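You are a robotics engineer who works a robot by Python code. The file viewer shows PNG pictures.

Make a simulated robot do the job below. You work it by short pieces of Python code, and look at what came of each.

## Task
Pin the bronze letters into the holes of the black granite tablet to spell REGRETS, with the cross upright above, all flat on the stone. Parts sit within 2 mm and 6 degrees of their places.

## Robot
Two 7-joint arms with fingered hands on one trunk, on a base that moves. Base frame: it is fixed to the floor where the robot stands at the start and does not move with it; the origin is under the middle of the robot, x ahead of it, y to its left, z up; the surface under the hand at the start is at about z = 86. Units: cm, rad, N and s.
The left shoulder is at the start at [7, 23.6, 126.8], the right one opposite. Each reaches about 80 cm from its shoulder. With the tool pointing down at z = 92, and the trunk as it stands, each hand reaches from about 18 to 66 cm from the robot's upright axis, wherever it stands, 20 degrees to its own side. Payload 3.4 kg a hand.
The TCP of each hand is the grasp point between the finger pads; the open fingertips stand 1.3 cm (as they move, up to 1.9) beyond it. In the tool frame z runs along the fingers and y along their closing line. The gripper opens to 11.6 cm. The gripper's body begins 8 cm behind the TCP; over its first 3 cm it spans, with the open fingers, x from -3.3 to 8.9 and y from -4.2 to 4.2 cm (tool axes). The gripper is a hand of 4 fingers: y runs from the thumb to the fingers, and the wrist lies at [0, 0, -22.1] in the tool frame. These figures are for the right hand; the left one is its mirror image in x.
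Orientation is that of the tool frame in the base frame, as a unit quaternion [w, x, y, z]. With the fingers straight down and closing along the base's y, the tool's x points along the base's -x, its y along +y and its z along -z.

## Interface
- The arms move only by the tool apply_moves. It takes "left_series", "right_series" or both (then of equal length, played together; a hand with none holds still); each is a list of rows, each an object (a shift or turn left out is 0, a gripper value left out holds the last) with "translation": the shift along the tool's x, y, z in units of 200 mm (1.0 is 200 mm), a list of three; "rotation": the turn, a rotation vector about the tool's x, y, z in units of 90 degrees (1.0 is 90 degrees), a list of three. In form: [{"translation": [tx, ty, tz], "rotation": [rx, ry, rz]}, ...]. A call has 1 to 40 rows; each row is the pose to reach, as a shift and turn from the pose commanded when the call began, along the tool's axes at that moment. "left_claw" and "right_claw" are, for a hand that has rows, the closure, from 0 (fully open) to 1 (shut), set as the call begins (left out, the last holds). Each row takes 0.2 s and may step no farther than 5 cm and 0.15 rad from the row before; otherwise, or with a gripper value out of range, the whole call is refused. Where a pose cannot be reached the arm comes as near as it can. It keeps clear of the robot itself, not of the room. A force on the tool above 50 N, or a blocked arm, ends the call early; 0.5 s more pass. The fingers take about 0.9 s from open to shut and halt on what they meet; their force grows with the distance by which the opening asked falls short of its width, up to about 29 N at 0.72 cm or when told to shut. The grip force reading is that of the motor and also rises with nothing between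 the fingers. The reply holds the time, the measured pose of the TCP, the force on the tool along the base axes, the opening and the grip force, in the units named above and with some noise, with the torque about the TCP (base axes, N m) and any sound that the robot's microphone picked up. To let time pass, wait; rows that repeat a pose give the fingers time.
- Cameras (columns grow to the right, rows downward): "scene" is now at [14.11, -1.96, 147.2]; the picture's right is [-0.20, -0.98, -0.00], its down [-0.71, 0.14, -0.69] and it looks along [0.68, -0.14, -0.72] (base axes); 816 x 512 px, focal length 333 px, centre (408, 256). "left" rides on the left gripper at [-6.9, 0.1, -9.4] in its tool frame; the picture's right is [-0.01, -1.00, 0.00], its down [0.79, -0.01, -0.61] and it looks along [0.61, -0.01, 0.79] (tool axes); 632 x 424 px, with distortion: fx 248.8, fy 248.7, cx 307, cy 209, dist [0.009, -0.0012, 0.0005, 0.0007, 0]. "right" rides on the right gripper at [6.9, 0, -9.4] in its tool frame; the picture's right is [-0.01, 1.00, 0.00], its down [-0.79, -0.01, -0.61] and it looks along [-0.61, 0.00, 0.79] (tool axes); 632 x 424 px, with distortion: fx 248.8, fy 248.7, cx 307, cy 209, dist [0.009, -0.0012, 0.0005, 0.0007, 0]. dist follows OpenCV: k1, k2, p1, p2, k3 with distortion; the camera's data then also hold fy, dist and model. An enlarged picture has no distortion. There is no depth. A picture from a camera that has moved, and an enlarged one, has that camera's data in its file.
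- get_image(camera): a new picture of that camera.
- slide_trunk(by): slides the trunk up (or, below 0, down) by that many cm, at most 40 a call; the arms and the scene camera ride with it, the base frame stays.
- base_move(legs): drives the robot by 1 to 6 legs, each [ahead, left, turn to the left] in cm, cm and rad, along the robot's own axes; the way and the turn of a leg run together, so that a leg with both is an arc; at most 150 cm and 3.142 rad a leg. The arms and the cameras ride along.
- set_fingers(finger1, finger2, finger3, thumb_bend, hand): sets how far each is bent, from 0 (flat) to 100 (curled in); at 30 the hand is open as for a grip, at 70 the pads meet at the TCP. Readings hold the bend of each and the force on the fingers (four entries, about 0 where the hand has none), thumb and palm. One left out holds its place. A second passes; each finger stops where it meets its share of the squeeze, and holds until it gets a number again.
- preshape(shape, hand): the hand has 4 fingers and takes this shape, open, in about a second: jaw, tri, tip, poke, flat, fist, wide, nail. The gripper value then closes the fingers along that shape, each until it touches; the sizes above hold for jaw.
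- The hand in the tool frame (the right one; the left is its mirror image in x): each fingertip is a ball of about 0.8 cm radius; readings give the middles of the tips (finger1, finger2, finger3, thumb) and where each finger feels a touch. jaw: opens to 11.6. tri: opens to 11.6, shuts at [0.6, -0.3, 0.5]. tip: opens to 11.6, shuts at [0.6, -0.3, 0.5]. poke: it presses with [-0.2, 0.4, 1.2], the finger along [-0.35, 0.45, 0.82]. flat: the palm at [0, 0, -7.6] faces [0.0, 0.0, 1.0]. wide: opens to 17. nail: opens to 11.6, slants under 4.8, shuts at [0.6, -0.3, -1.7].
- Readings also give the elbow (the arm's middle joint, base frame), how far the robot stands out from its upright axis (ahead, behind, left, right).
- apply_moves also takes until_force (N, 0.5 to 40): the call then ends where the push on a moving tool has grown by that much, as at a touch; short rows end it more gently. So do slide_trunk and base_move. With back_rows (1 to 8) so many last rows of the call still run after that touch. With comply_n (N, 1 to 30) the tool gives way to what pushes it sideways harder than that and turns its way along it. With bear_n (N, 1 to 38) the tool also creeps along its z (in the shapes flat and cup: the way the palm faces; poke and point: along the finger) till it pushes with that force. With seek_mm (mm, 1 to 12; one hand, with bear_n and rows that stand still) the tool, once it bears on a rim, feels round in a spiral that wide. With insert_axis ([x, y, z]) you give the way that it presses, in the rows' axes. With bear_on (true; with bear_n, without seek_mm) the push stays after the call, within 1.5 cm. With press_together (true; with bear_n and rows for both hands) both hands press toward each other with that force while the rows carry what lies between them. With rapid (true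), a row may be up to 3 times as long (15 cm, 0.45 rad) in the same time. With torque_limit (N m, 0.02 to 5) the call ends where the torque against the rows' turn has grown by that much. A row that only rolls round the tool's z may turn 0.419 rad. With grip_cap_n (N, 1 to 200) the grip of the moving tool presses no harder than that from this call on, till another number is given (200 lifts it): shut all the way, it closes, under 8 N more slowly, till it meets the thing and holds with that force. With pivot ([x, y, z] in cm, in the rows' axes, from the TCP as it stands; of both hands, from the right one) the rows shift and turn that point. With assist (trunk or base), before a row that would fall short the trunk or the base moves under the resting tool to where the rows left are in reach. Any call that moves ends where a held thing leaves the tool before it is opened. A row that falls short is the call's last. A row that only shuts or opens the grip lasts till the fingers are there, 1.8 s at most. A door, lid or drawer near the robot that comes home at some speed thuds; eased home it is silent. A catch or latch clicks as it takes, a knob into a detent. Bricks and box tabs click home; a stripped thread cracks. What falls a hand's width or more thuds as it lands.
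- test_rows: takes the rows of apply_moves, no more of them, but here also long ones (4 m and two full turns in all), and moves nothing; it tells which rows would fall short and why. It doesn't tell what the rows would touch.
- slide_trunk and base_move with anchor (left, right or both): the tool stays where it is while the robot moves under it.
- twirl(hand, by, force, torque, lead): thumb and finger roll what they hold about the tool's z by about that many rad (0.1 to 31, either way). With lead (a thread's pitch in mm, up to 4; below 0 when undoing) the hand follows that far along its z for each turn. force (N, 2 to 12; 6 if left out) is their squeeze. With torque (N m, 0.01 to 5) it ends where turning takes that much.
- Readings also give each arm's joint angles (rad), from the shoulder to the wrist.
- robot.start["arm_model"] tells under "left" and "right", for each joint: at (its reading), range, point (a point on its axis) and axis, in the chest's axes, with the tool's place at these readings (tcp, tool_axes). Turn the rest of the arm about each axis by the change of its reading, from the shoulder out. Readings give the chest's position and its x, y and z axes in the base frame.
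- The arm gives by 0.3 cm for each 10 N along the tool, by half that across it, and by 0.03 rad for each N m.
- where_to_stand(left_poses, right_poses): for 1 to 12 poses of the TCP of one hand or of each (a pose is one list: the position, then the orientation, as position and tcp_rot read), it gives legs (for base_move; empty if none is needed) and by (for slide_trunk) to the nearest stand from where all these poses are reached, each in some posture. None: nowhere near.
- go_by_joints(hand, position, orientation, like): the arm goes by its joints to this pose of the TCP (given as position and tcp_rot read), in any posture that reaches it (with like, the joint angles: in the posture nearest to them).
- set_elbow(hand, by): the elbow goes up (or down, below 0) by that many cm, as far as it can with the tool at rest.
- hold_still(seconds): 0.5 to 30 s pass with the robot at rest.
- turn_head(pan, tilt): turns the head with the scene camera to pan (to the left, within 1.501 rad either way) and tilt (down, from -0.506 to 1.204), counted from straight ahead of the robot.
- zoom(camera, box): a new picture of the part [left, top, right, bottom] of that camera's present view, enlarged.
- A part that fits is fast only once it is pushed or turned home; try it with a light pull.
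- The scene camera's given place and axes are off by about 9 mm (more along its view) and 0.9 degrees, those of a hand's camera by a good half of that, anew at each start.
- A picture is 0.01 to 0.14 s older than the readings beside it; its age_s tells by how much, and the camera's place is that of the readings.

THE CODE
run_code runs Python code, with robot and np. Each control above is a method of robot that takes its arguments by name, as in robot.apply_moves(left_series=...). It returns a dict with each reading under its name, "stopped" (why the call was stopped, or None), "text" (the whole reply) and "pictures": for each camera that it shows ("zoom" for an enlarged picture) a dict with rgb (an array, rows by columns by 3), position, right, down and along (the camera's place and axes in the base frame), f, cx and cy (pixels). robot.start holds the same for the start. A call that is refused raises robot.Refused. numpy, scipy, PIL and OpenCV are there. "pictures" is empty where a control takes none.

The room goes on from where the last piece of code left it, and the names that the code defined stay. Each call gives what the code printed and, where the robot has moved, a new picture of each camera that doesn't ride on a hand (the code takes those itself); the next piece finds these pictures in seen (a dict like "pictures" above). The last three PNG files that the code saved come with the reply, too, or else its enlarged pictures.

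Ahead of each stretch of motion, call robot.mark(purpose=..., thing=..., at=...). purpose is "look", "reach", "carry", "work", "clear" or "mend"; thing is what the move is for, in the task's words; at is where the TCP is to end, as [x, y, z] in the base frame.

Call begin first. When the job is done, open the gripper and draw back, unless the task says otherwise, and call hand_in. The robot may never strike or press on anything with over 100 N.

Request:
begin()

```text
The code runs in /workdir/runs/start0.
time: 0.0
left_position: [48.26, 2.11, 116.58]
left_tcp_rot: [0.0, 0.0, 1.0, 0.0]
left_contact_force: [-0.4, 0.4, -0.1]
left_moment: [0.0, 0.01, 0.0]
left_grip_width: 11.57
left_gripper_force: 0.0
left_shape: jaw
left_bend: [30.0, 30.0, 30.0, 30.0]
left_finger forces: [0.0, 0.0, 0.1, 0.0, 0.0, 0.0]
left_fingertips: [[-1.88, 6.58, 0.48], [1.93, 6.58, 0.52], [1.92, -6.57, 0.48], [-1.83, -6.65, 0.56]]
left_joint angles: [1.696, 0.264, -1.363, 1.408, -1.489, 1.826, -0.403]
left_elbow: [33.75, 27.92, 130.85]
right_position: [32.72, -34.54, 115.12]
right_tcp_rot: [-0.001, 0.0, 1.0, 0.0]
right_contact_force: [1.0, -0.5, 0.0]
right_moment: [-0.01, 0.0, 0.0]
right_grip_width: 11.59
right_gripper_force: 0.1
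right_shape: jaw
right_bend: [30.0, 30.0, 30.0, 30.0]
right_finger forces: [0.1, 0.0, 0.1, 0.0, 0.1, 0.1]
right_fingertips: [[1.95, 6.65, 0.47], [-1.82, 6.62, 0.44], [-1.93, -6.61, 0.47], [1.83, -6.55, 0.47]]
right_joint angles: [0.538, 1.782, -0.218, 2.279, -1.22, 1.695, 2.222]
right_elbow: [6.85, -50.59, 132.69]
trunk travel left (down, up): [-77.5, 16.5]
robot x, y, heading: [-0.12, 0.24, -0.002]
stands out: [57.8, 26.3, 34.7, 57.8]
chest position: [0.18, -0.19, 126.85]
chest axes: [[1.0, 0.0, -0.0023], [0.0, 1.0, 0.0013], [0.0023, -0.0013, 1.0]]
head pan, tilt: [-0.199, 0.801]
at 0 s; pictures: scene
```

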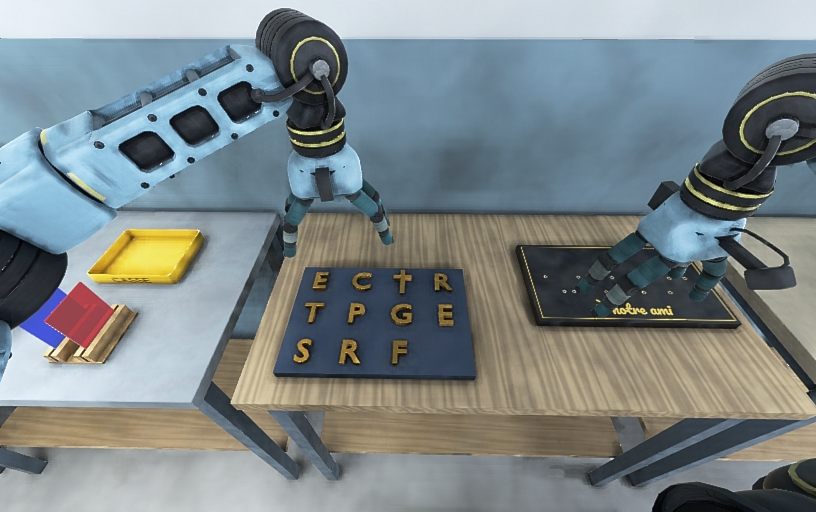

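```python
from PIL import Image
import json
print(robot.start.keys())
s=robot.start
for k,v in s['pictures'].items():
    print(k,{a:b for a,b in v.items() if a!='rgb'})
def save(p,name,scale=1):
    im=Image.fromarray(np.asarray(p['rgb']).astype(np.uint8))
    if scale!=1: im=im.resize((int(im.width*scale),int(im.height*scale)),Image.LANCZOS)
    im.save(name)
z1=robot.zoom(camera='scene',box=[265,255,490,390])
print(z1.keys(), z1['text'])
z2=robot.zoom(camera='scene',box=[505,220,755,350])
L0=robot.get_image(camera='left'); R0=robot.get_image(camera='right')
save(z1['pictures']['zoom'],'z1.png');save(z2['pictures']['zoom'],'z2.png')
im=np.hstack([L0['pictures']['left']['rgb'],R0['pictures']['right']['rgb']]);Image.fromarray(im).save('h.png')
for p in (z1['pictures']['zoom'],L0['pictures']['left'],R0['pictures']['right']):
    print({a:b for a,b in p.items() if a!='rgb'},p['rgb'].shape)
print(s['arm_model'])
```

```text
dict_keys(['stopped', 'text', 'time', 'left_position', 'left_tcp_rot', 'left_contact_force', 'left_moment', 'left_grip_width', 'left_gripper_force', 'left_shape', 'left_bend', 'left_finger forces', 'left_fingertips', 'left_joint angles', 'left_elbow', 'right_position', 'right_tcp_rot', 'right_contact_force', 'right_moment', 'right_grip_width', 'right_gripper_force', 'right_shape', 'right_bend', 'right_finger forces', 'right_fingertips', 'right_joint angles', 'right_elbow', 'trunk travel left (down, up)', 'robot x, y, heading', 'stands out', 'chest position', 'chest axes', 'head pan, tilt', 'pictures', 'arm_model'])
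scene {'position': array([ 14.11,  -1.96, 147.2 ]), 'right': array([-1.975e-01, -9.803e-01, -8.000e-04]), 'down': array([-0.7061,  0.1428, -0.6935]), 'along': array([ 0.68  , -0.1364, -0.7204]), 'f': 333.1, 'cx': 408.0, 'cy': 256.0, 'age_s': 0.035}
right {'position': array([ 25.71, -34.49, 124.53]), 'right': array([8.6e-03, 1.0e+00, 2.0e-04]), 'down': array([ 0.7958, -0.007 ,  0.6055]), 'along': array([ 0.6055, -0.005 , -0.7958]), 'f': 248.8, 'cx': 307.0, 'cy': 209.0, 'fy': 248.7, 'dist': array([ 0.009 , -0.0012,  0.0005,  0.0007,  0.    ]), 'model': 'radial', 'age_s': 0.043}
left {'position': array([ 55.19,   2.1 , 125.78]), 'right': array([ 0.0085, -1.    , -0.0016]), 'down': array([-0.7956, -0.0077,  0.6059]), 'along': array([-0.6058, -0.0039, -0.7956]), 'f': 248.8, 'cx': 307.0, 'cy': 209.0, 'fy': 248.7, 'dist': array([ 0.009 , -0.0012,  0.0005,  0.0007,  0.    ]), 'model': 'radial', 'age_s': 0.055}
dict_keys(['stopped', 'text', '3.63 times; it has an f, cx and cy of its own', 'pictures']) 3.63 times; it has an f, cx and cy of its own
{'position': array([ 14.11,  -1.96, 147.2 ]), 'right': array([-1.975e-01, -9.803e-01, -8.000e-04]), 'down': array([-0.7061,  0.1428, -0.6935]), 'along': array([ 0.68  , -0.1364, -0.7204]), 'f': 1208.2, 'cx': 518.6, 'cy': 14.8, 'age_s': 0.035} (512, 816, 3)
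{'position': array([ 55.19,   2.1 , 125.78]), 'right': array([ 0.0085, -1.    , -0.0016]), 'down': array([-0.7956, -0.0077,  0.6059]), 'along': array([-0.6058, -0.0039, -0.7956]), 'f': 248.8, 'cx': 307.0, 'cy': 209.0, 'fy': 248.7, 'dist': array([ 0.009 , -0.0012,  0.0005,  0.0007,  0.    ]), 'model': 'radial', 'age_s': 0.055} (424, 632, 3)
{'position': array([ 25.71, -34.49, 124.53]), 'right': array([8.6e-03, 1.0e+00, 2.0e-04]), 'down': array([ 0.7958, -0.007 ,  0.6055]), 'along': array([ 0.6055, -0.005 , -0.7958]), 'f': 248.8, 'cx': 307.0, 'cy': 209.0, 'fy': 248.7, 'dist': array([ 0.009 , -0.0012,  0.0005,  0.0007,  0.    ]), 'model': 'radial', 'age_s': 0.043} (424, 632, 3)
{'left': {'at': [1.69681, 0.26389, -1.36363, 1.40778, -1.48789, 1.82527, -0.40369], 'range': [[-1.15192, 2.96706], [-0.40143, 2.56563], [-2.56563, 2.56563], [0.03491, 2.51327], [-2.86234, 2.86234], [-2.00713, 2.00713], [-3.00197, 3.00197]], 'point': [[6.7, 17.08, 0.0], [6.7, 23.77, -0.01], [14.56, 25.91, 1.01], [33.54, 28.2, 4.05], [39.83, 20.74, 6.76], [47.65, 2.38, 12.02], [47.67, 2.37, 6.52]], 'axis': [[0.0, -1.0, 0.0013], [-0.128, 0.0013, 0.9918], [-0.9574, -0.261, -0.1232], [0.1785, -0.1998, -0.9634], [-0.3792, 0.8896, -0.2548], [0.9196, 0.3928, 0.0029], [-0.0039, 0.0017, 1.0]], 'slides': [False, False, False, False, False, False, False], 'tcp': [47.74, 2.35, -10.13], 'tool_axes': [[-1.0, 0.0, -0.0039], [0.0, 1.0, -0.0017], [0.0039, -0.0017, -1.0]]}, 'right': {'at': [0.53756, 1.78146, -0.21886, 2.27923, -1.21911, 1.69454, 2.22215], 'range': [[-1.15192, 2.96706], [-0.40143, 2.56563], [-2.56563, 2.56563], [0.03491, 2.51327], [-2.86234, 2.86234], [-2.00713, 2.00713], [-3.00197, 3.00197]], 'point': [[6.7, -16.76, 0.05], [6.7, -23.45, 0.05], [5.82, -31.47, 1.54], [6.48, -50.31, 5.91], [15.67, -46.68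, 8.12], [31.95, -34.26, 10.7], [31.97, -34.27, 5.2]], 'axis': [[0.0, -1.0, 0.0013], [-0.8578, -0.0007, -0.514], [-0.1075, -0.9777, 0.1806], [-0.3044, 0.2053, 0.9301], [0.7887, 0.6019, 0.1253], [-0.6063, 0.7952, -0.0036], [0.0037, -0.0017, -1.0]], 'slides': [False, False, False, False, False, False, False], 'tcp': [32.03, -34.3, -11.44], 'tool_axes': [[-1.0, -0.0001, -0.0037], [-0.0001, 1.0, -0.0017], [0.0037, -0.0017, -1.0]]}}
at 0 s; pictures: z1.png, z2.png, h.png
```

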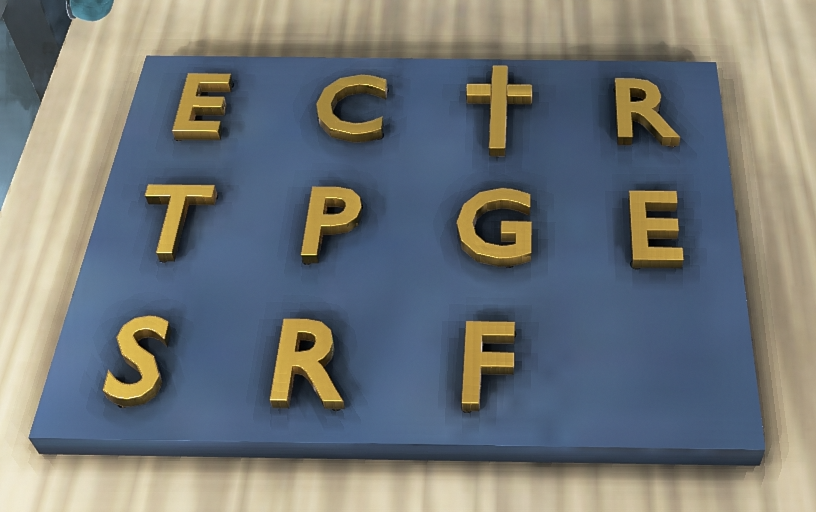

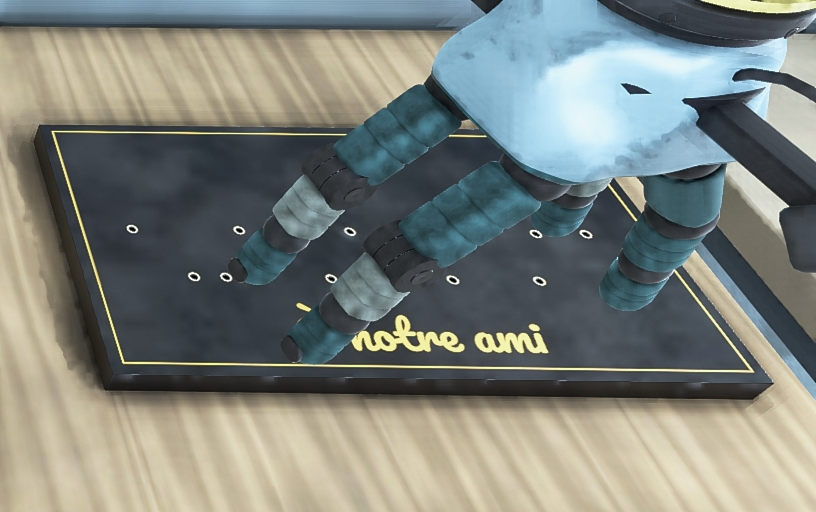

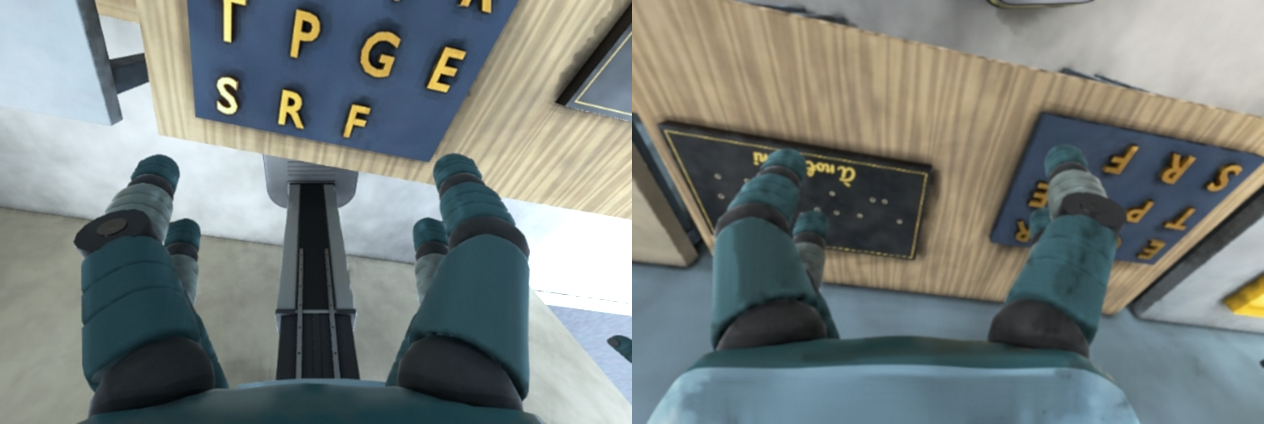

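```python
def zoom(cam,box):
    return robot.zoom(camera=cam,box=box)['pictures']['zoom']
a=zoom('scene',[270,295,406,380]); b=zoom('scene',[345,262,481,347]); c=zoom('left',[190,0,400,141])
save(a,'a.png',1.5);save(b,'b.png',1.5);save(c,'c.png',2)
```

```text
at 0 s; pictures: a.png, b.png, c.png
```

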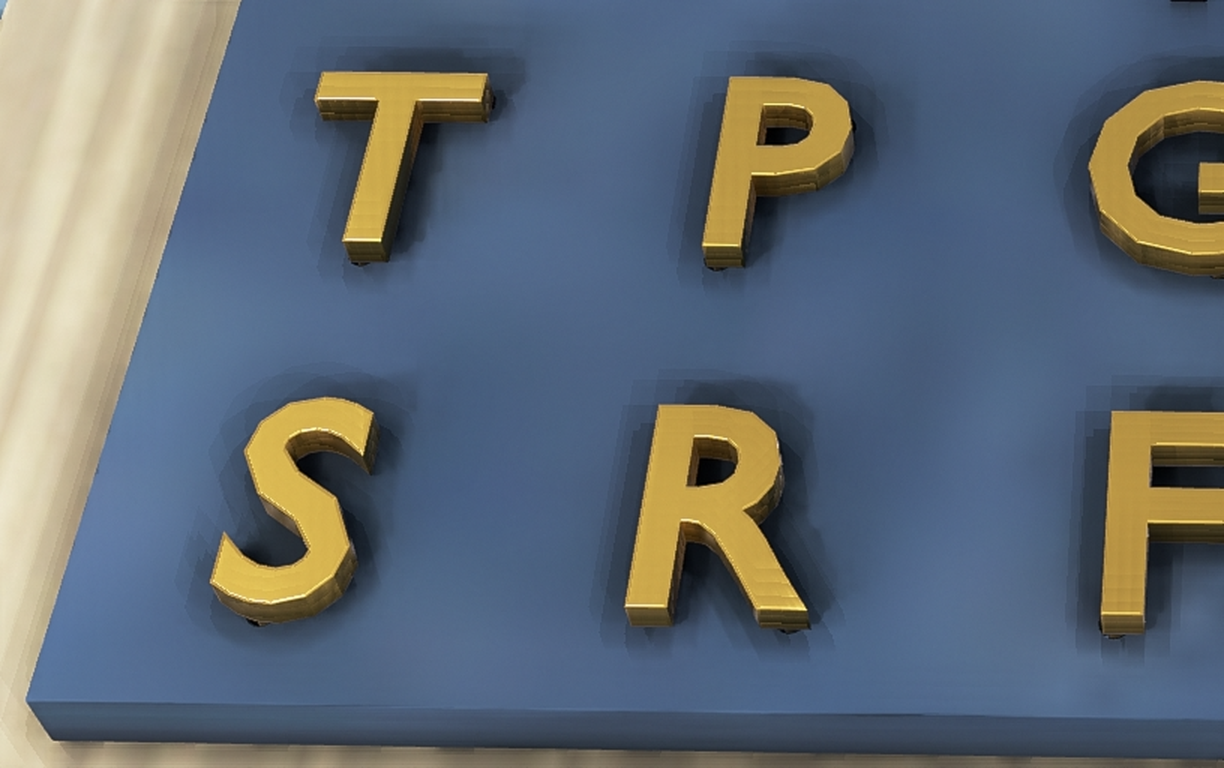

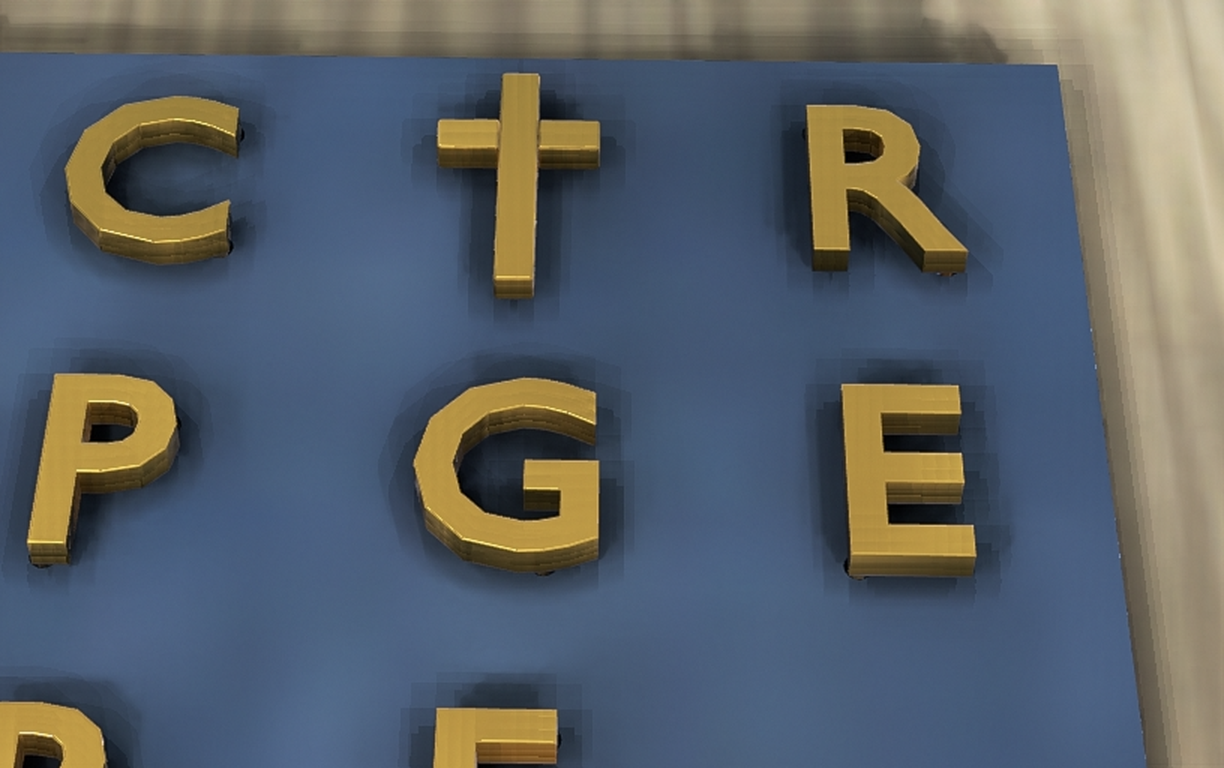

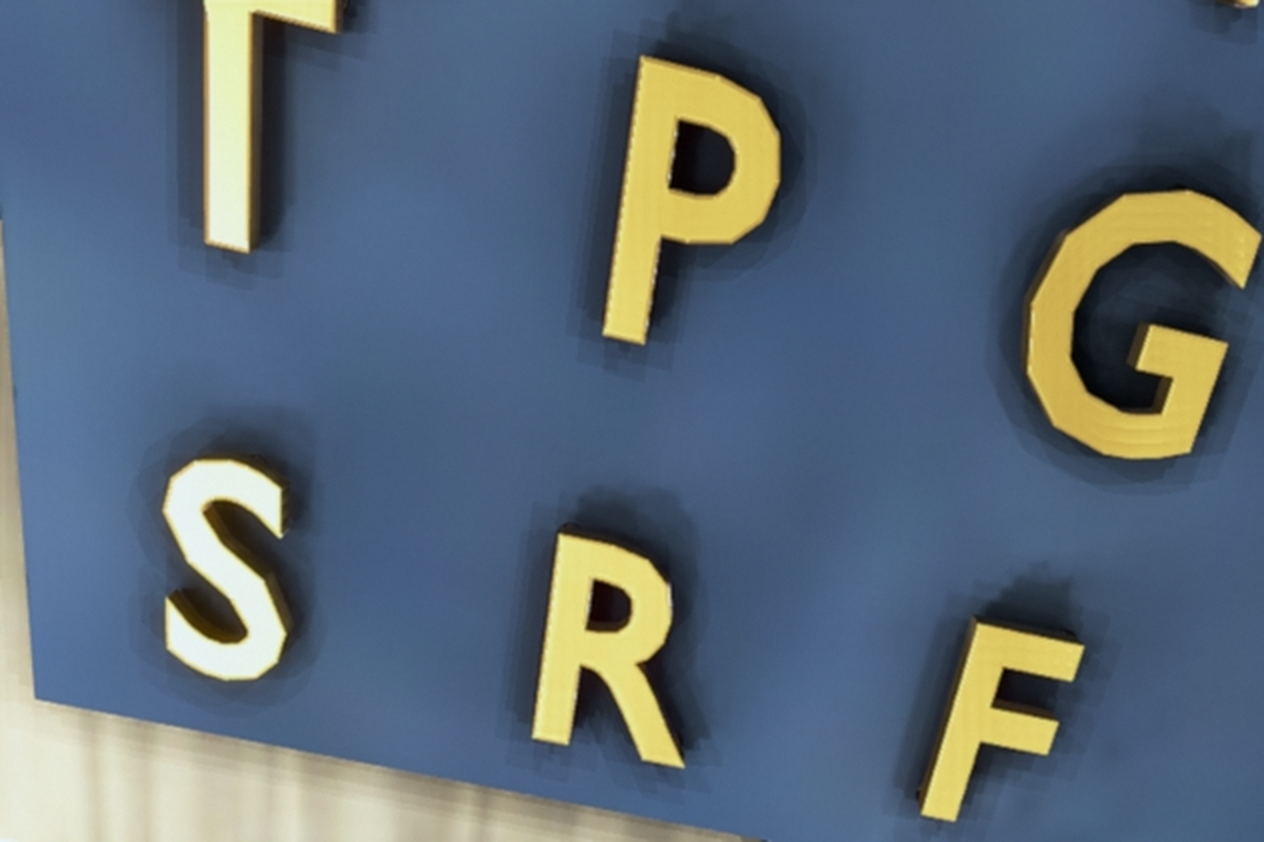

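```python
r1=zoom('right',[20,100,320,301]); r2=zoom('right',[160,140,310,241]); r3=zoom('right',[350,100,632,289])
save(r1,'a.png',2);save(r2,'b.png',2);save(r3,'c.png',2)
def ray(p,u,v):
    d=p['along']+p['right']*(u-p['cx'])/p['f']+p['down']*(v-p['cy'])/p.get('fy',p['f'])
    return d/np.linalg.norm(d)
def onz(p,u,v,z):
    d=ray(p,u,v); return p['position']+d*(z-p['position'][2])/d[2]
def tri(obs):
    A=np.zeros((3,3));b=np.zeros(3)
    for p,u,v in obs:
        d=ray(p,u,v);M=np.eye(3)-np.outer(d,d);A+=M;b+=M@p['position']
    X=np.linalg.solve(A,b)
    return X,[np.linalg.norm(np.cross(X-p['position'],ray(p,u,v))) for p,u,v in obs]
np.set_printoptions(precision=3,suppress=True,linewidth=160)
Z1=z1['pictures']['zoom'];Z2=z2['pictures']['zoom'];PL=L0['pictures']['left'];PR=R0['pictures']['right']
print('pad near-left',tri([(Z1,30,437),(PL,196,117),(PR,1263-632,157)]))
print('pad near-right',tri([(Z1,765,450),(PL,430,161),(PR,1043-632,113)]))
print('tab near-left',tri([(Z2,111,376),(PL,565,107),(PR,932-632,166)]))
for u,v in [(30,437),(765,450),(717,62),(147,56)]: print(onz(Z1,u,v,87))
for u,v in [(111,376),(773,383),(40,125),(132,229),(586,234),(540,281)]: print(onz(Z2,u,v,87))
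```

```text
pad near-left (array([44.163, 17.235, 88.804]), [np.float64(1.0836042835570494), np.float64(0.9734817441694688), np.float64(1.0476593358505344)])
pad near-right (array([ 36.884, -19.166,  87.735]), [np.float64(0.8000016873992384), np.float64(0.6654281092218007), np.float64(0.5391411823318735)])
tab near-left (array([ 45.397, -35.796,  87.835]), [np.float64(0.6783677478282505), np.float64(0.18185046712249459), np.float64(0.5588142315079968)])
[46.206 17.427 87.   ]
[ 38.018 -19.634  87.   ]
[ 64.032 -25.456  87.   ]
[72.114 11.797 87.   ]
[ 46.602 -36.615  87.   ]
[ 37.706 -78.006  87.   ]
[ 69.243 -41.892  87.   ]
[ 57.811 -43.881  87.   ]
[ 50.887 -75.746  87.   ]
[ 47.833 -69.378  87.   ]
at 0 s; pictures: a.png, b.png, c.png
```

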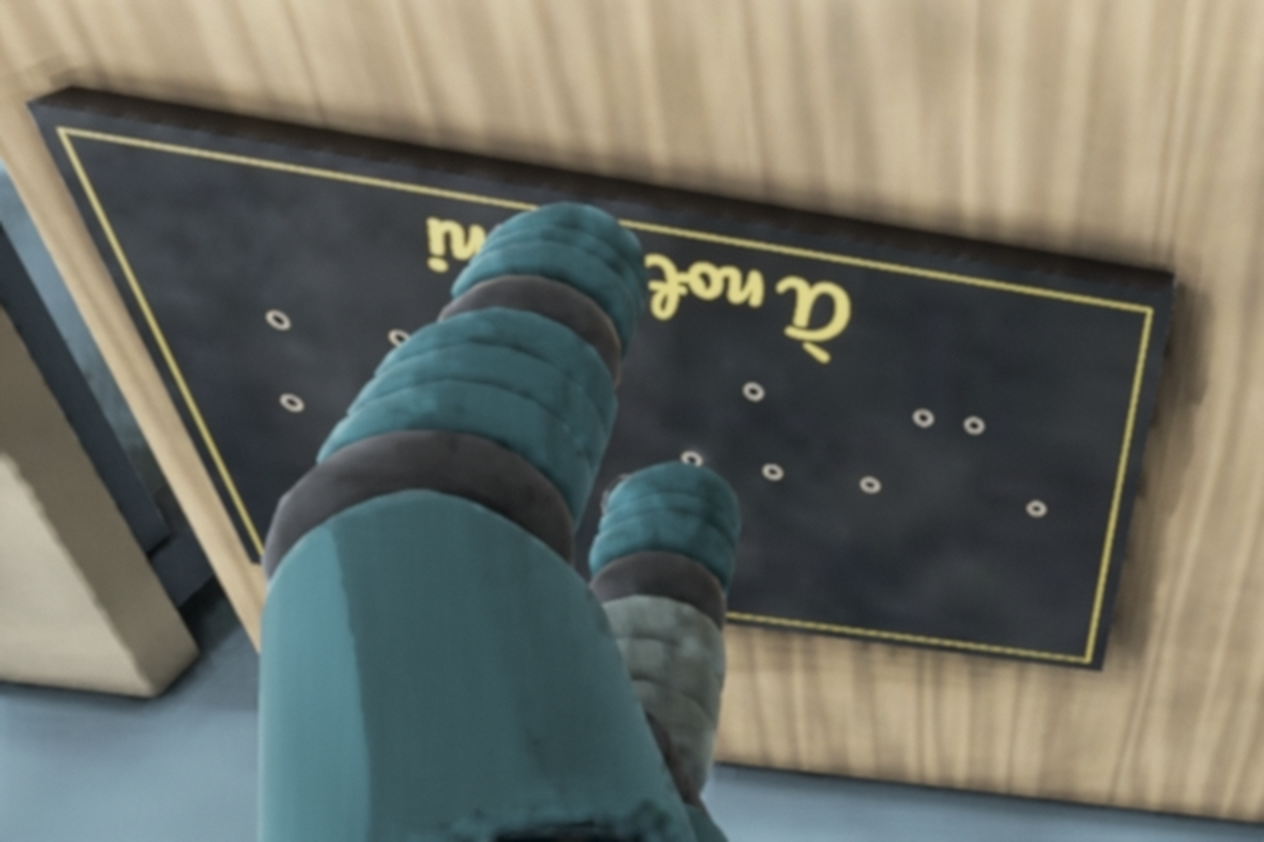

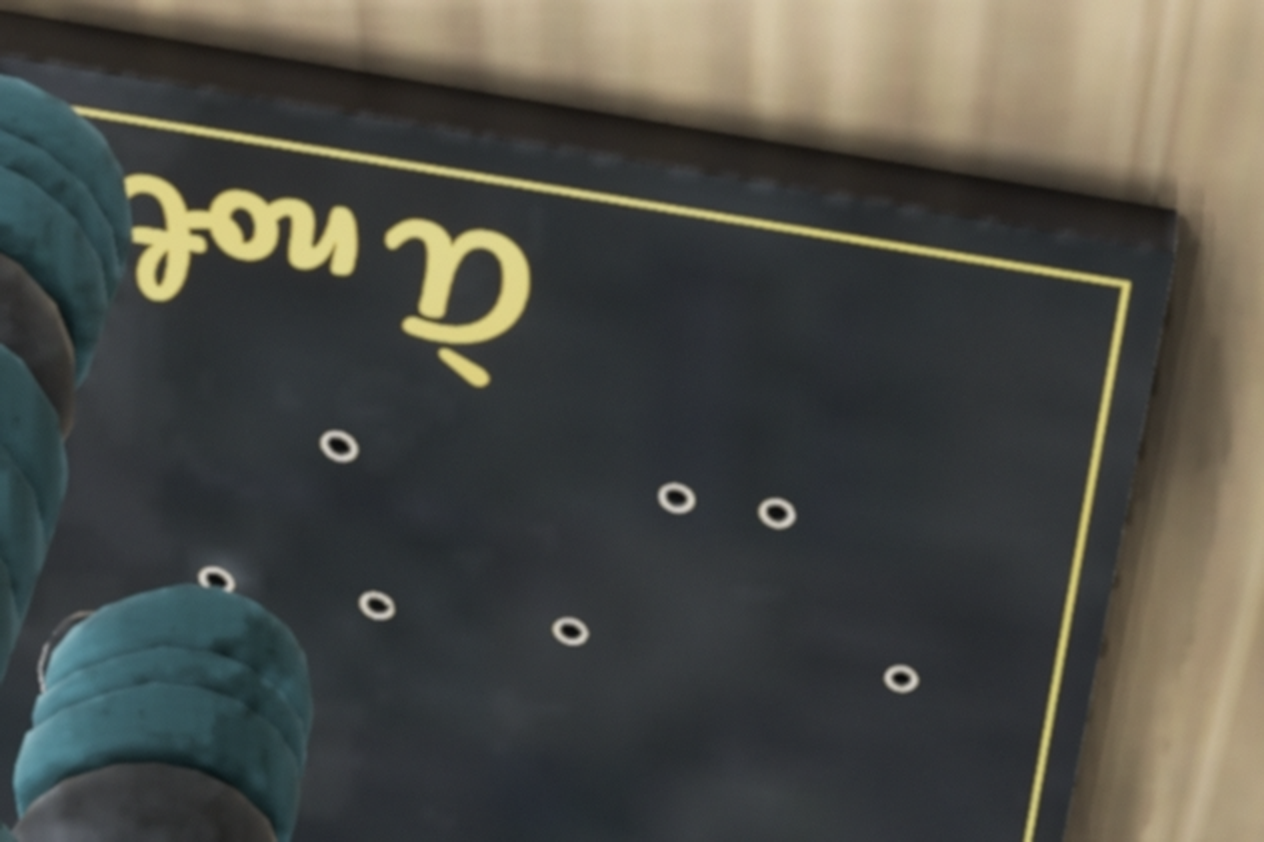

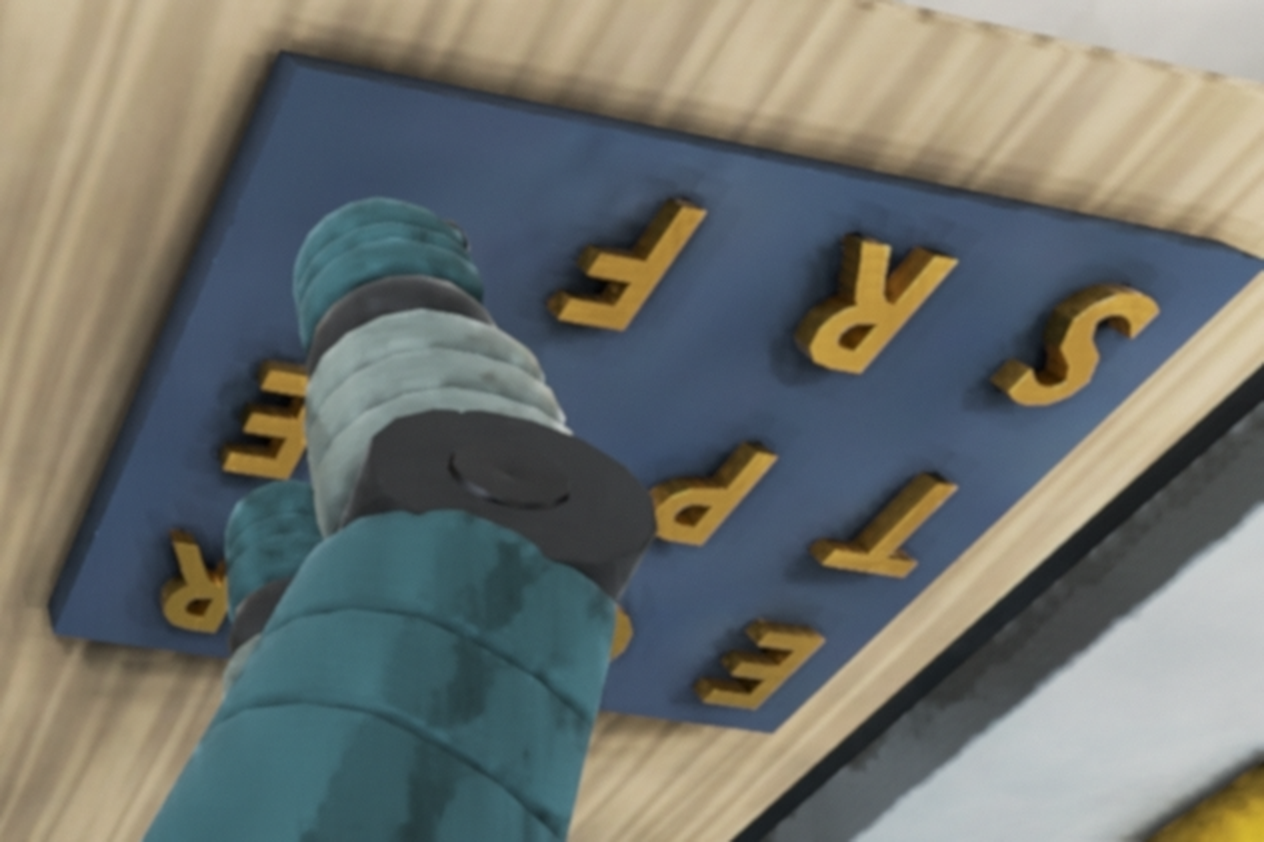

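```python
for i in range(4):
    g=robot.get_image(camera='right'); p=g['pictures']['right']
    print(p['position'],p['right'],p['along'], [k for k in g.keys()])
a=zoom('scene',[270,150,410,265]); b=zoom('scene',[565,200,745,325]); c=zoom('scene',[0,200,300,400])
save(a,'a.png',1.5);save(b,'b.png',1.5);save(c,'c.png',1.5)
print([m for m in dir(robot) if not m.startswith('_')])
```

```text
[ 25.71 -34.49 124.53] [0.009 1.    0.   ] [ 0.606 -0.005 -0.796] ['stopped', 'text', 'taken', 'pictures']
[ 25.71 -34.49 124.53] [0.009 1.    0.   ] [ 0.606 -0.005 -0.796] ['stopped', 'text', 'taken', 'pictures']
[ 25.71 -34.49 124.53] [0.009 1.    0.   ] [ 0.606 -0.005 -0.796] ['stopped', 'text', 'taken', 'pictures']
[ 25.71 -34.49 124.53] [0.009 1.    0.   ] [ 0.606 -0.005 -0.796] ['stopped', 'text', 'taken', 'pictures']
['Refused', 'start']
at 0 s; pictures: a.png, b.png, c.png
```

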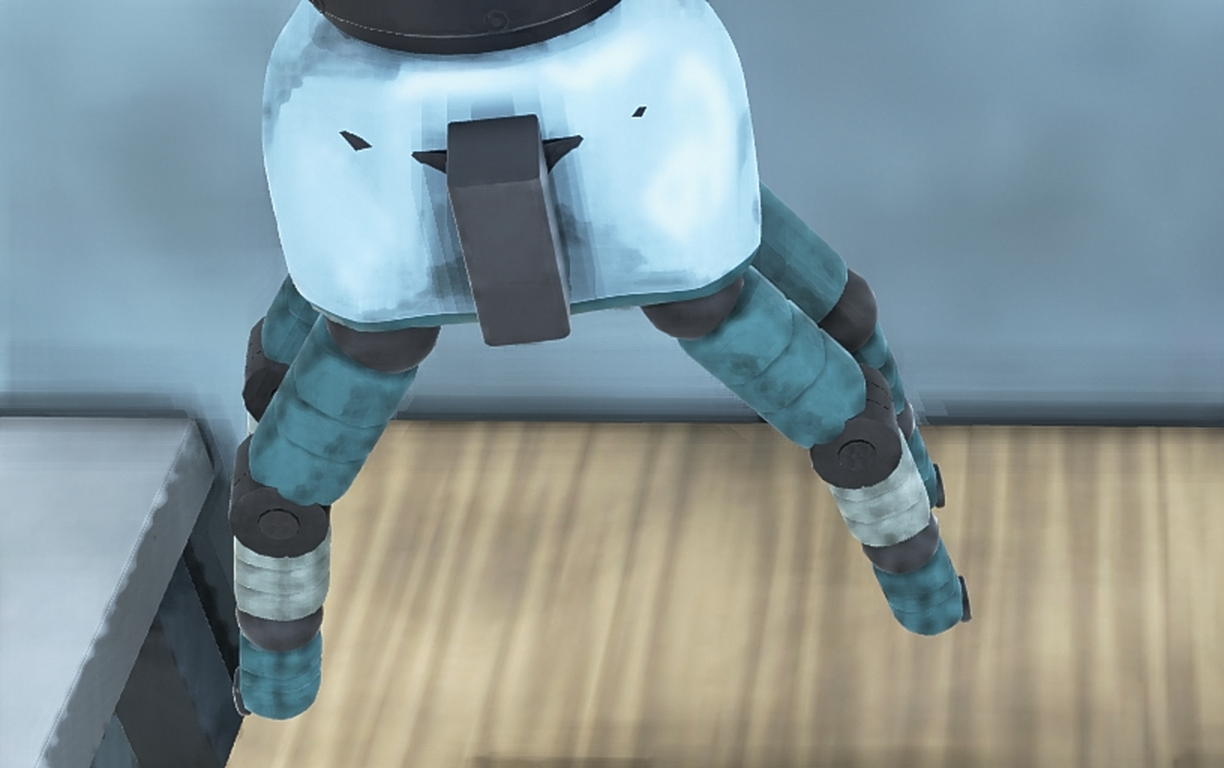

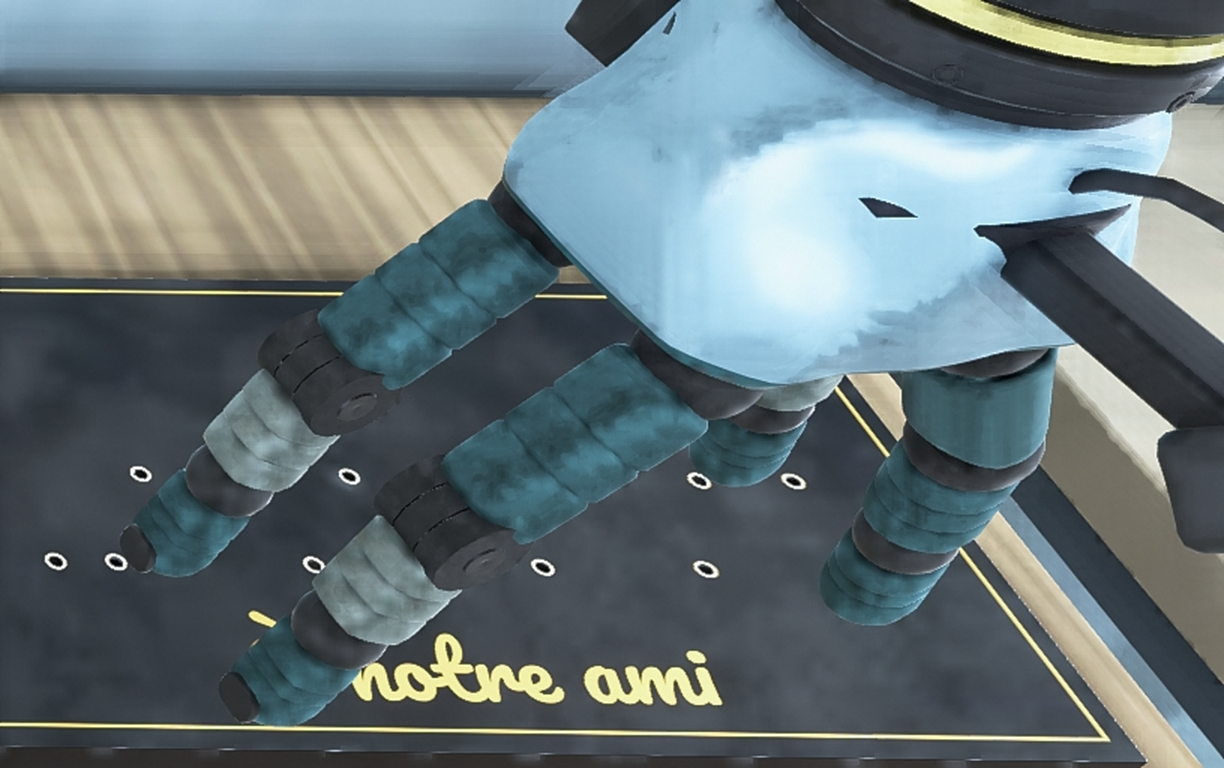

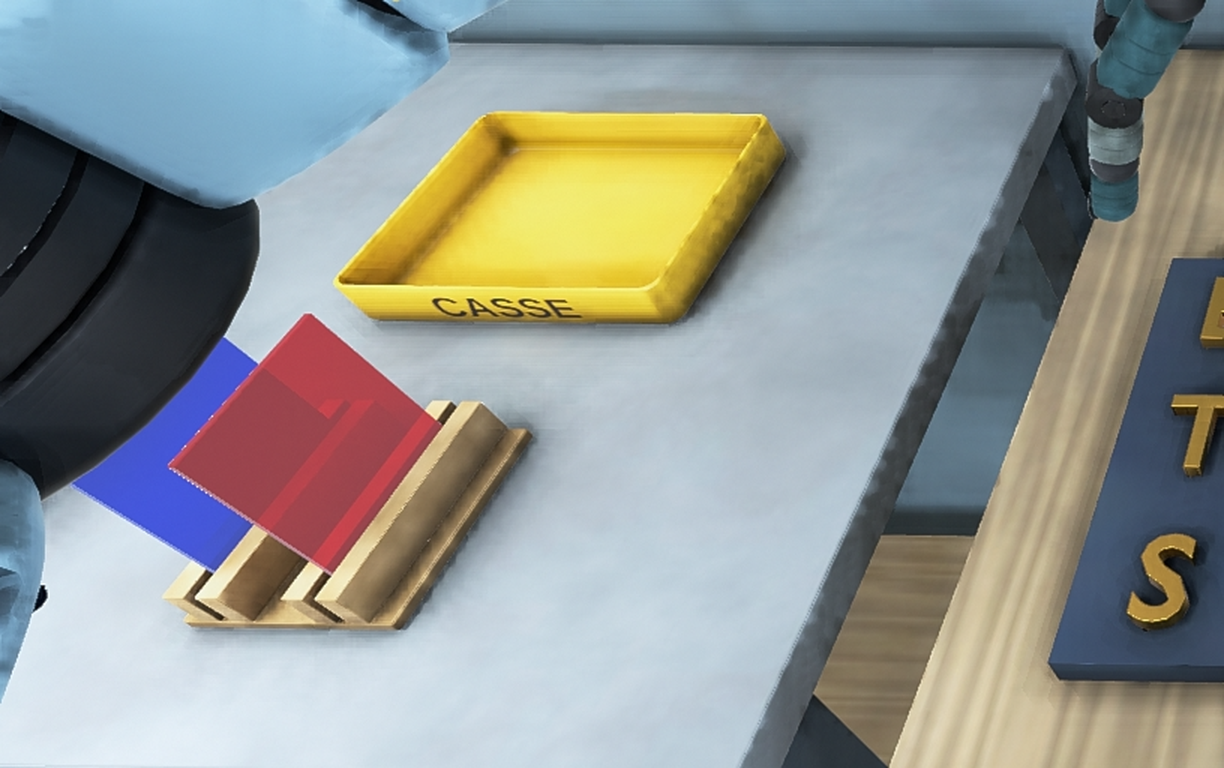

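```python
import cv2, pickle
from scipy.spatial.transform import Rotation as Rot
from scipy.optimize import least_squares
def proj(p,X):
    X=np.atleast_2d(X)-p['position']
    z=X@p['along']
    return np.stack([p['cx']+p['f']*(X@p['right'])/z, p['cy']+p.get('fy',p['f'])*(X@p['down'])/z],-1)
def rectify(p,O,yaw,z,u0,u1,v0,v1,s):
    U=np.array([np.sin(yaw),-np.cos(yaw),0]);V=np.array([np.cos(yaw),np.sin(yaw),0])
    uu,vv=np.meshgrid(np.arange(u0,u1,1/s),np.arange(v1,v0,-1/s))
    X=np.array([O[0],O[1],z])+uu[...,None]*U+vv[...,None]*V
    q=proj(p,X.reshape(-1,3)).reshape(uu.shape+(2,)).astype(np.float32)
    return cv2.remap(np.ascontiguousarray(p['rgb']),q[...,0],q[...,1],cv2.INTER_CUBIC)
im=rectify(Z1,(45,17.3),-0.217,88.3,-2,40,-2,28,30); Image.fromarray(im).save('a.png')
im=rectify(r1,(45,17.3),-0.217,87.8,48,98,8,38,26); Image.fromarray(im).save('b.png')
lz=zoom('left',[150,0,540,261]);save(lz,'c.png',2)
```

```text
at 0 s; pictures: a.png, b.png, c.png
```

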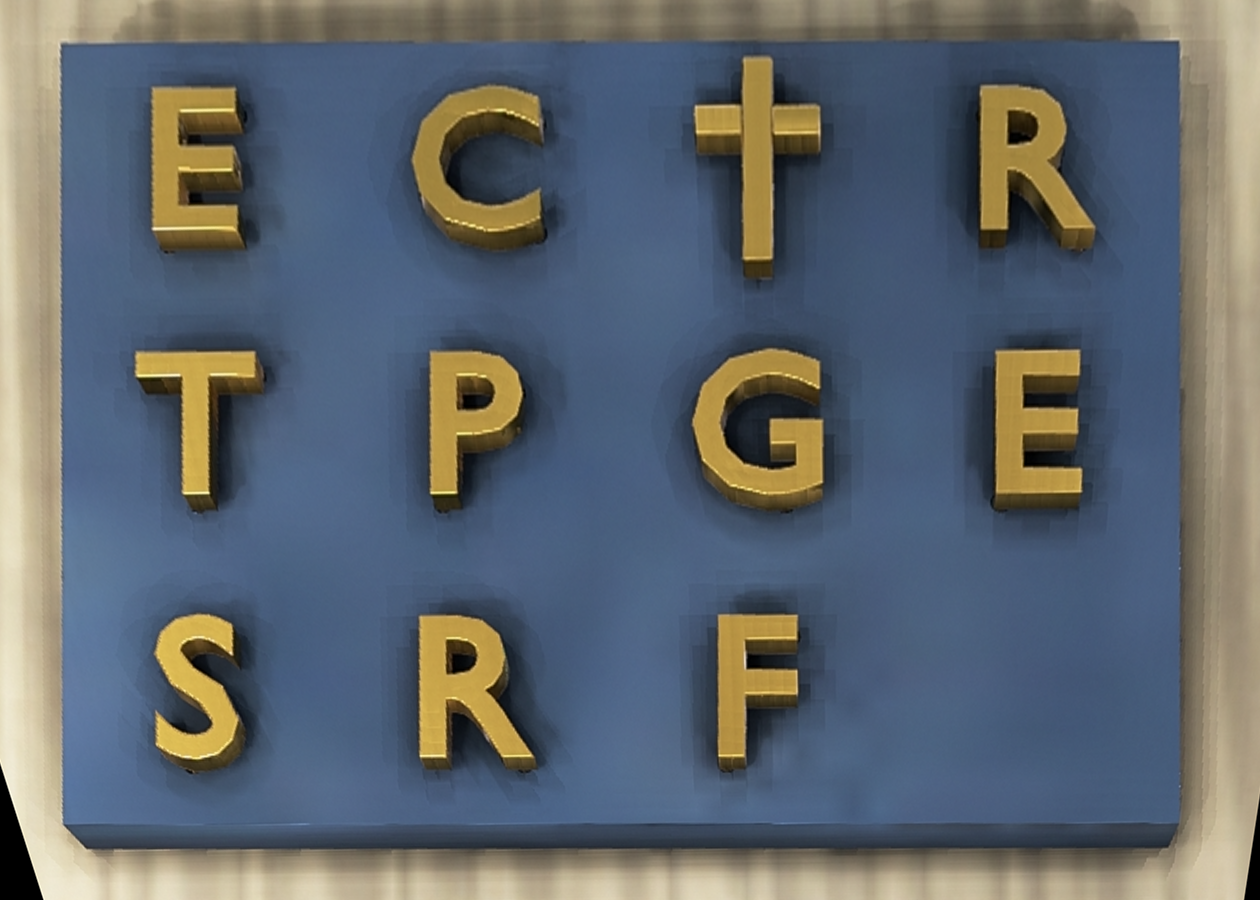

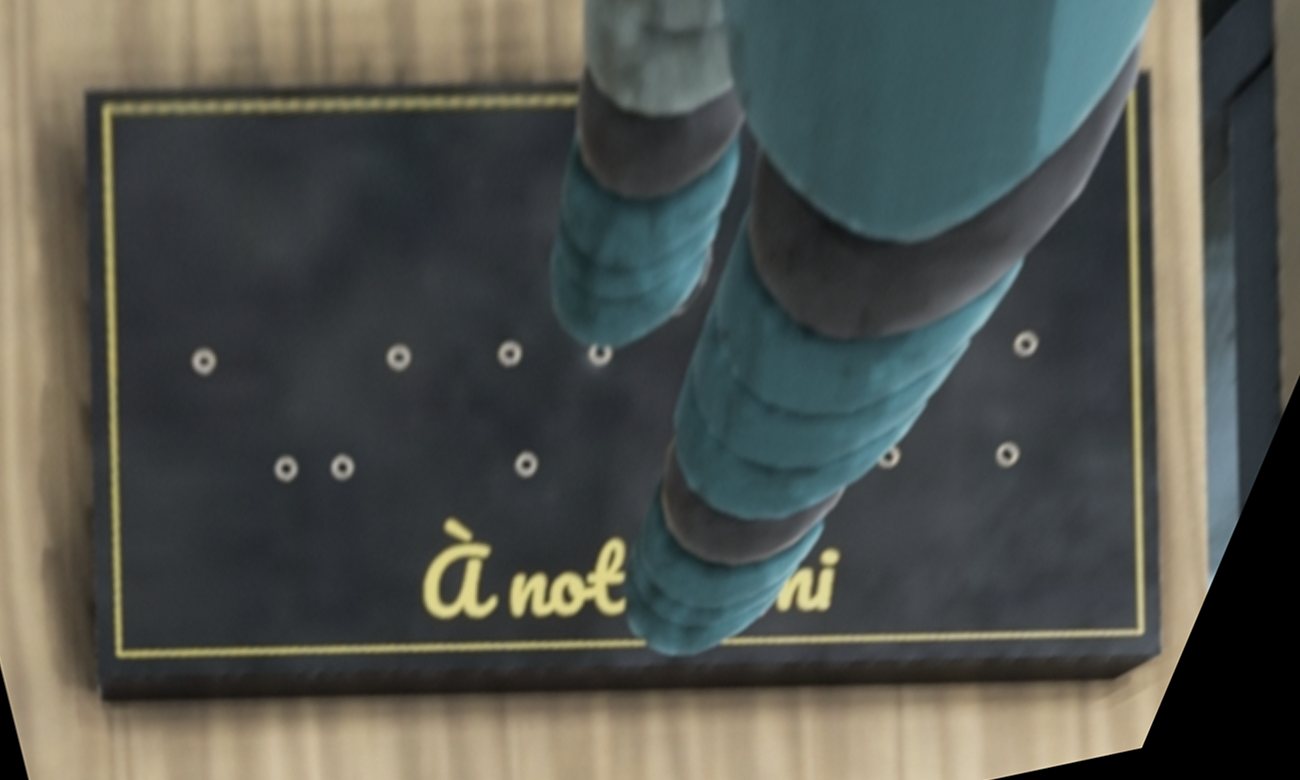

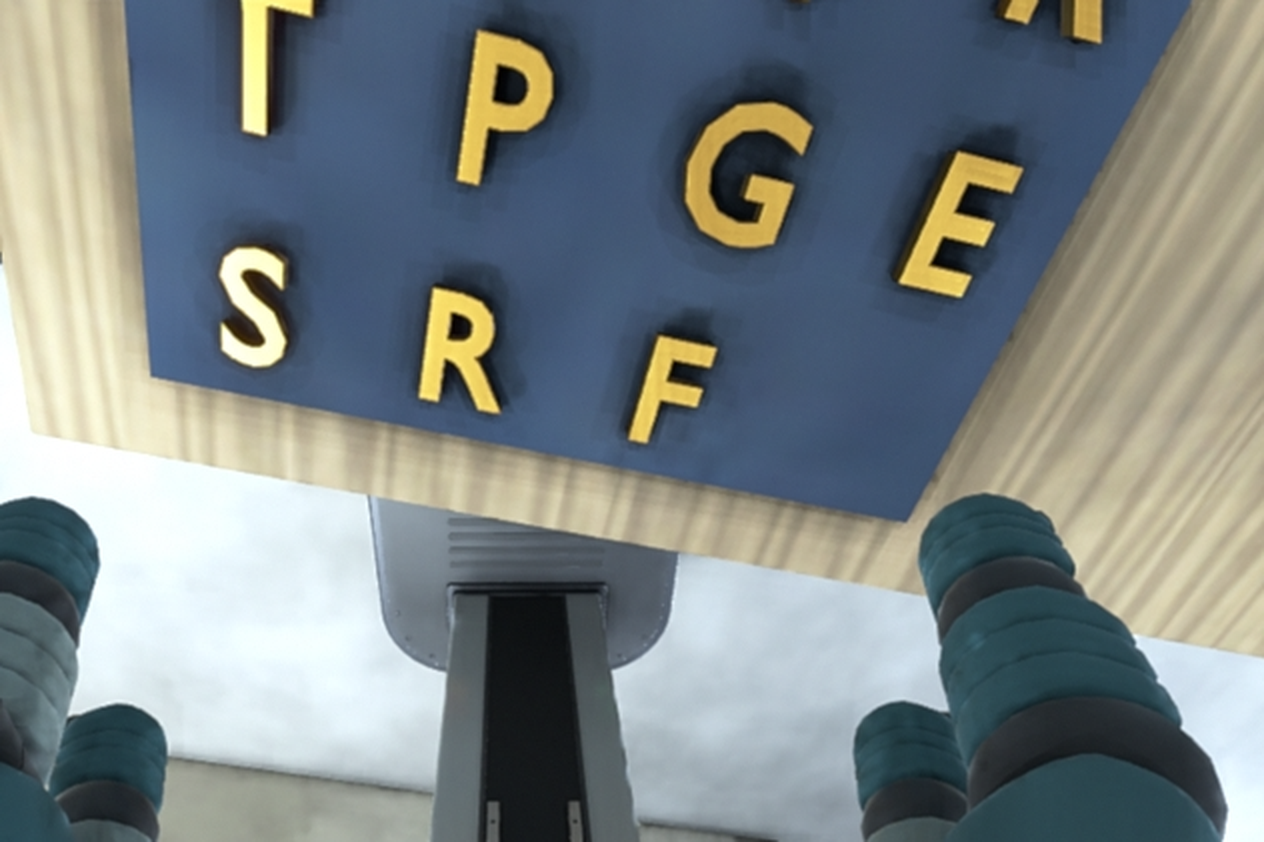

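```python
SC=robot.start['pictures']['scene']
O=np.array([45,17.3,0]);yaw=-0.217
U=np.array([np.sin(yaw),-np.cos(yaw),0]);V=np.array([np.cos(yaw),np.sin(yaw),0])
def uv(X): X=np.asarray(X); return np.array([(X-O)@U,(X-O)@V,X[2]])
def W(u,v,z): return O+u*U+v*V+np.array([0,0,z])
print('robot',uv([0,0,0]))
for n,(a,b,z) in dict(edgeL=(232,403,86),edgeR=(816,415,86),footL=(330,479,0),footR=(592,485,0),shelf20=(450,453,20),shelf30=(450,453,30),backL=(283,212,86)).items(): print(n,uv(onz(SC,a,b,z)))
for a,b in [(370,497),(679,553),(440,668),(620,668),(385,630),(668,610)]: print([onz(lz,a/2,b/2,z) for z in (15,25)])
def Rtool(phi):
    # tool pointing down; phi = heading of the letter's up direction; y = towards letter's bottom, x = letter's right
    x=np.array([np.sin(phi),-np.cos(phi),0]);y=np.array([-np.cos(phi),-np.sin(phi),0]);z=np.array([0,0,-1.])
    return np.stack([x,y,z],1)
print(np.linalg.det(Rtool(yaw)))
def quat(R):
    q=Rot.from_matrix(R).as_quat(); return [float(q[3]),float(q[0]),float(q[1]),float(q[2])]
def pose(u,v,z,phi=yaw): return [float(x) for x in W(u,v,z)]+quat(Rtool(phi))
for name,ps in dict(all=[pose(4.6,22.6,89),pose(87,20,89)],R1=[pose(32.5,22.6,89),pose(57,22,89)],right4=[pose(23,22.6,89),pose(14,5,89),pose(73,22,89)],cross=[pose(23,22.6,89),pose(72,29.5,89)],c2=[pose(72,29.5,89)]).items():
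    r=robot.where_to_stand(right_poses=ps); print(name,r['text'])
save(zoom('scene',[200,380,700,512]),'a.png',1.5)
```

```text
robot [ 26.583 -40.22    0.   ]
edgeL [-6.508 -4.191 86.   ]
edgeR [96.256 -4.393 86.   ]
footL [-4.231 -0.3    0.   ]
footR [92.782 -0.418  0.   ]
shelf20 [38.993  4.326 20.   ]
shelf30 [37.929  1.94  30.   ]
backL [-12.524  50.103  86.   ]
[array([ 3.597, 22.763, 15.   ]), array([ 8.254, 20.898, 25.   ])]
[array([ -5.31 , -24.206,  15.   ]), array([  0.151, -21.831,  25.   ])]
[array([-27.943,  13.83 ,  15.   ]), array([-20.439,  12.771,  25.   ])]
[array([-27.643, -17.074,  15.   ]), array([-20.166, -15.343,  25.   ])]
[array([-20.152,  22.597,  15.   ]), array([-13.351,  20.747,  25.   ])]
[array([-15.779, -23.822,  15.   ]), array([ -9.373, -21.482,  25.   ])]
1.0
all legs: [[7.5, -22.5, 0.0], [0.0, 0.0, 1.047]]
by: -10.0
R1 legs: [[7.5, 0.0, 0.0]]
by: -10.0
right4 legs: [[7.5, -7.5, 0.0], [0.0, 0.0, 0.262]]
by: -10.0
cross legs: [[7.5, -15.0, 0.0], [0.0, 0.0, 0.524]]
by: 0.0
c2 legs: [[7.5, -22.5, 0.0]]
by: -10.0
at 0 s; pictures: scene, a.png
```

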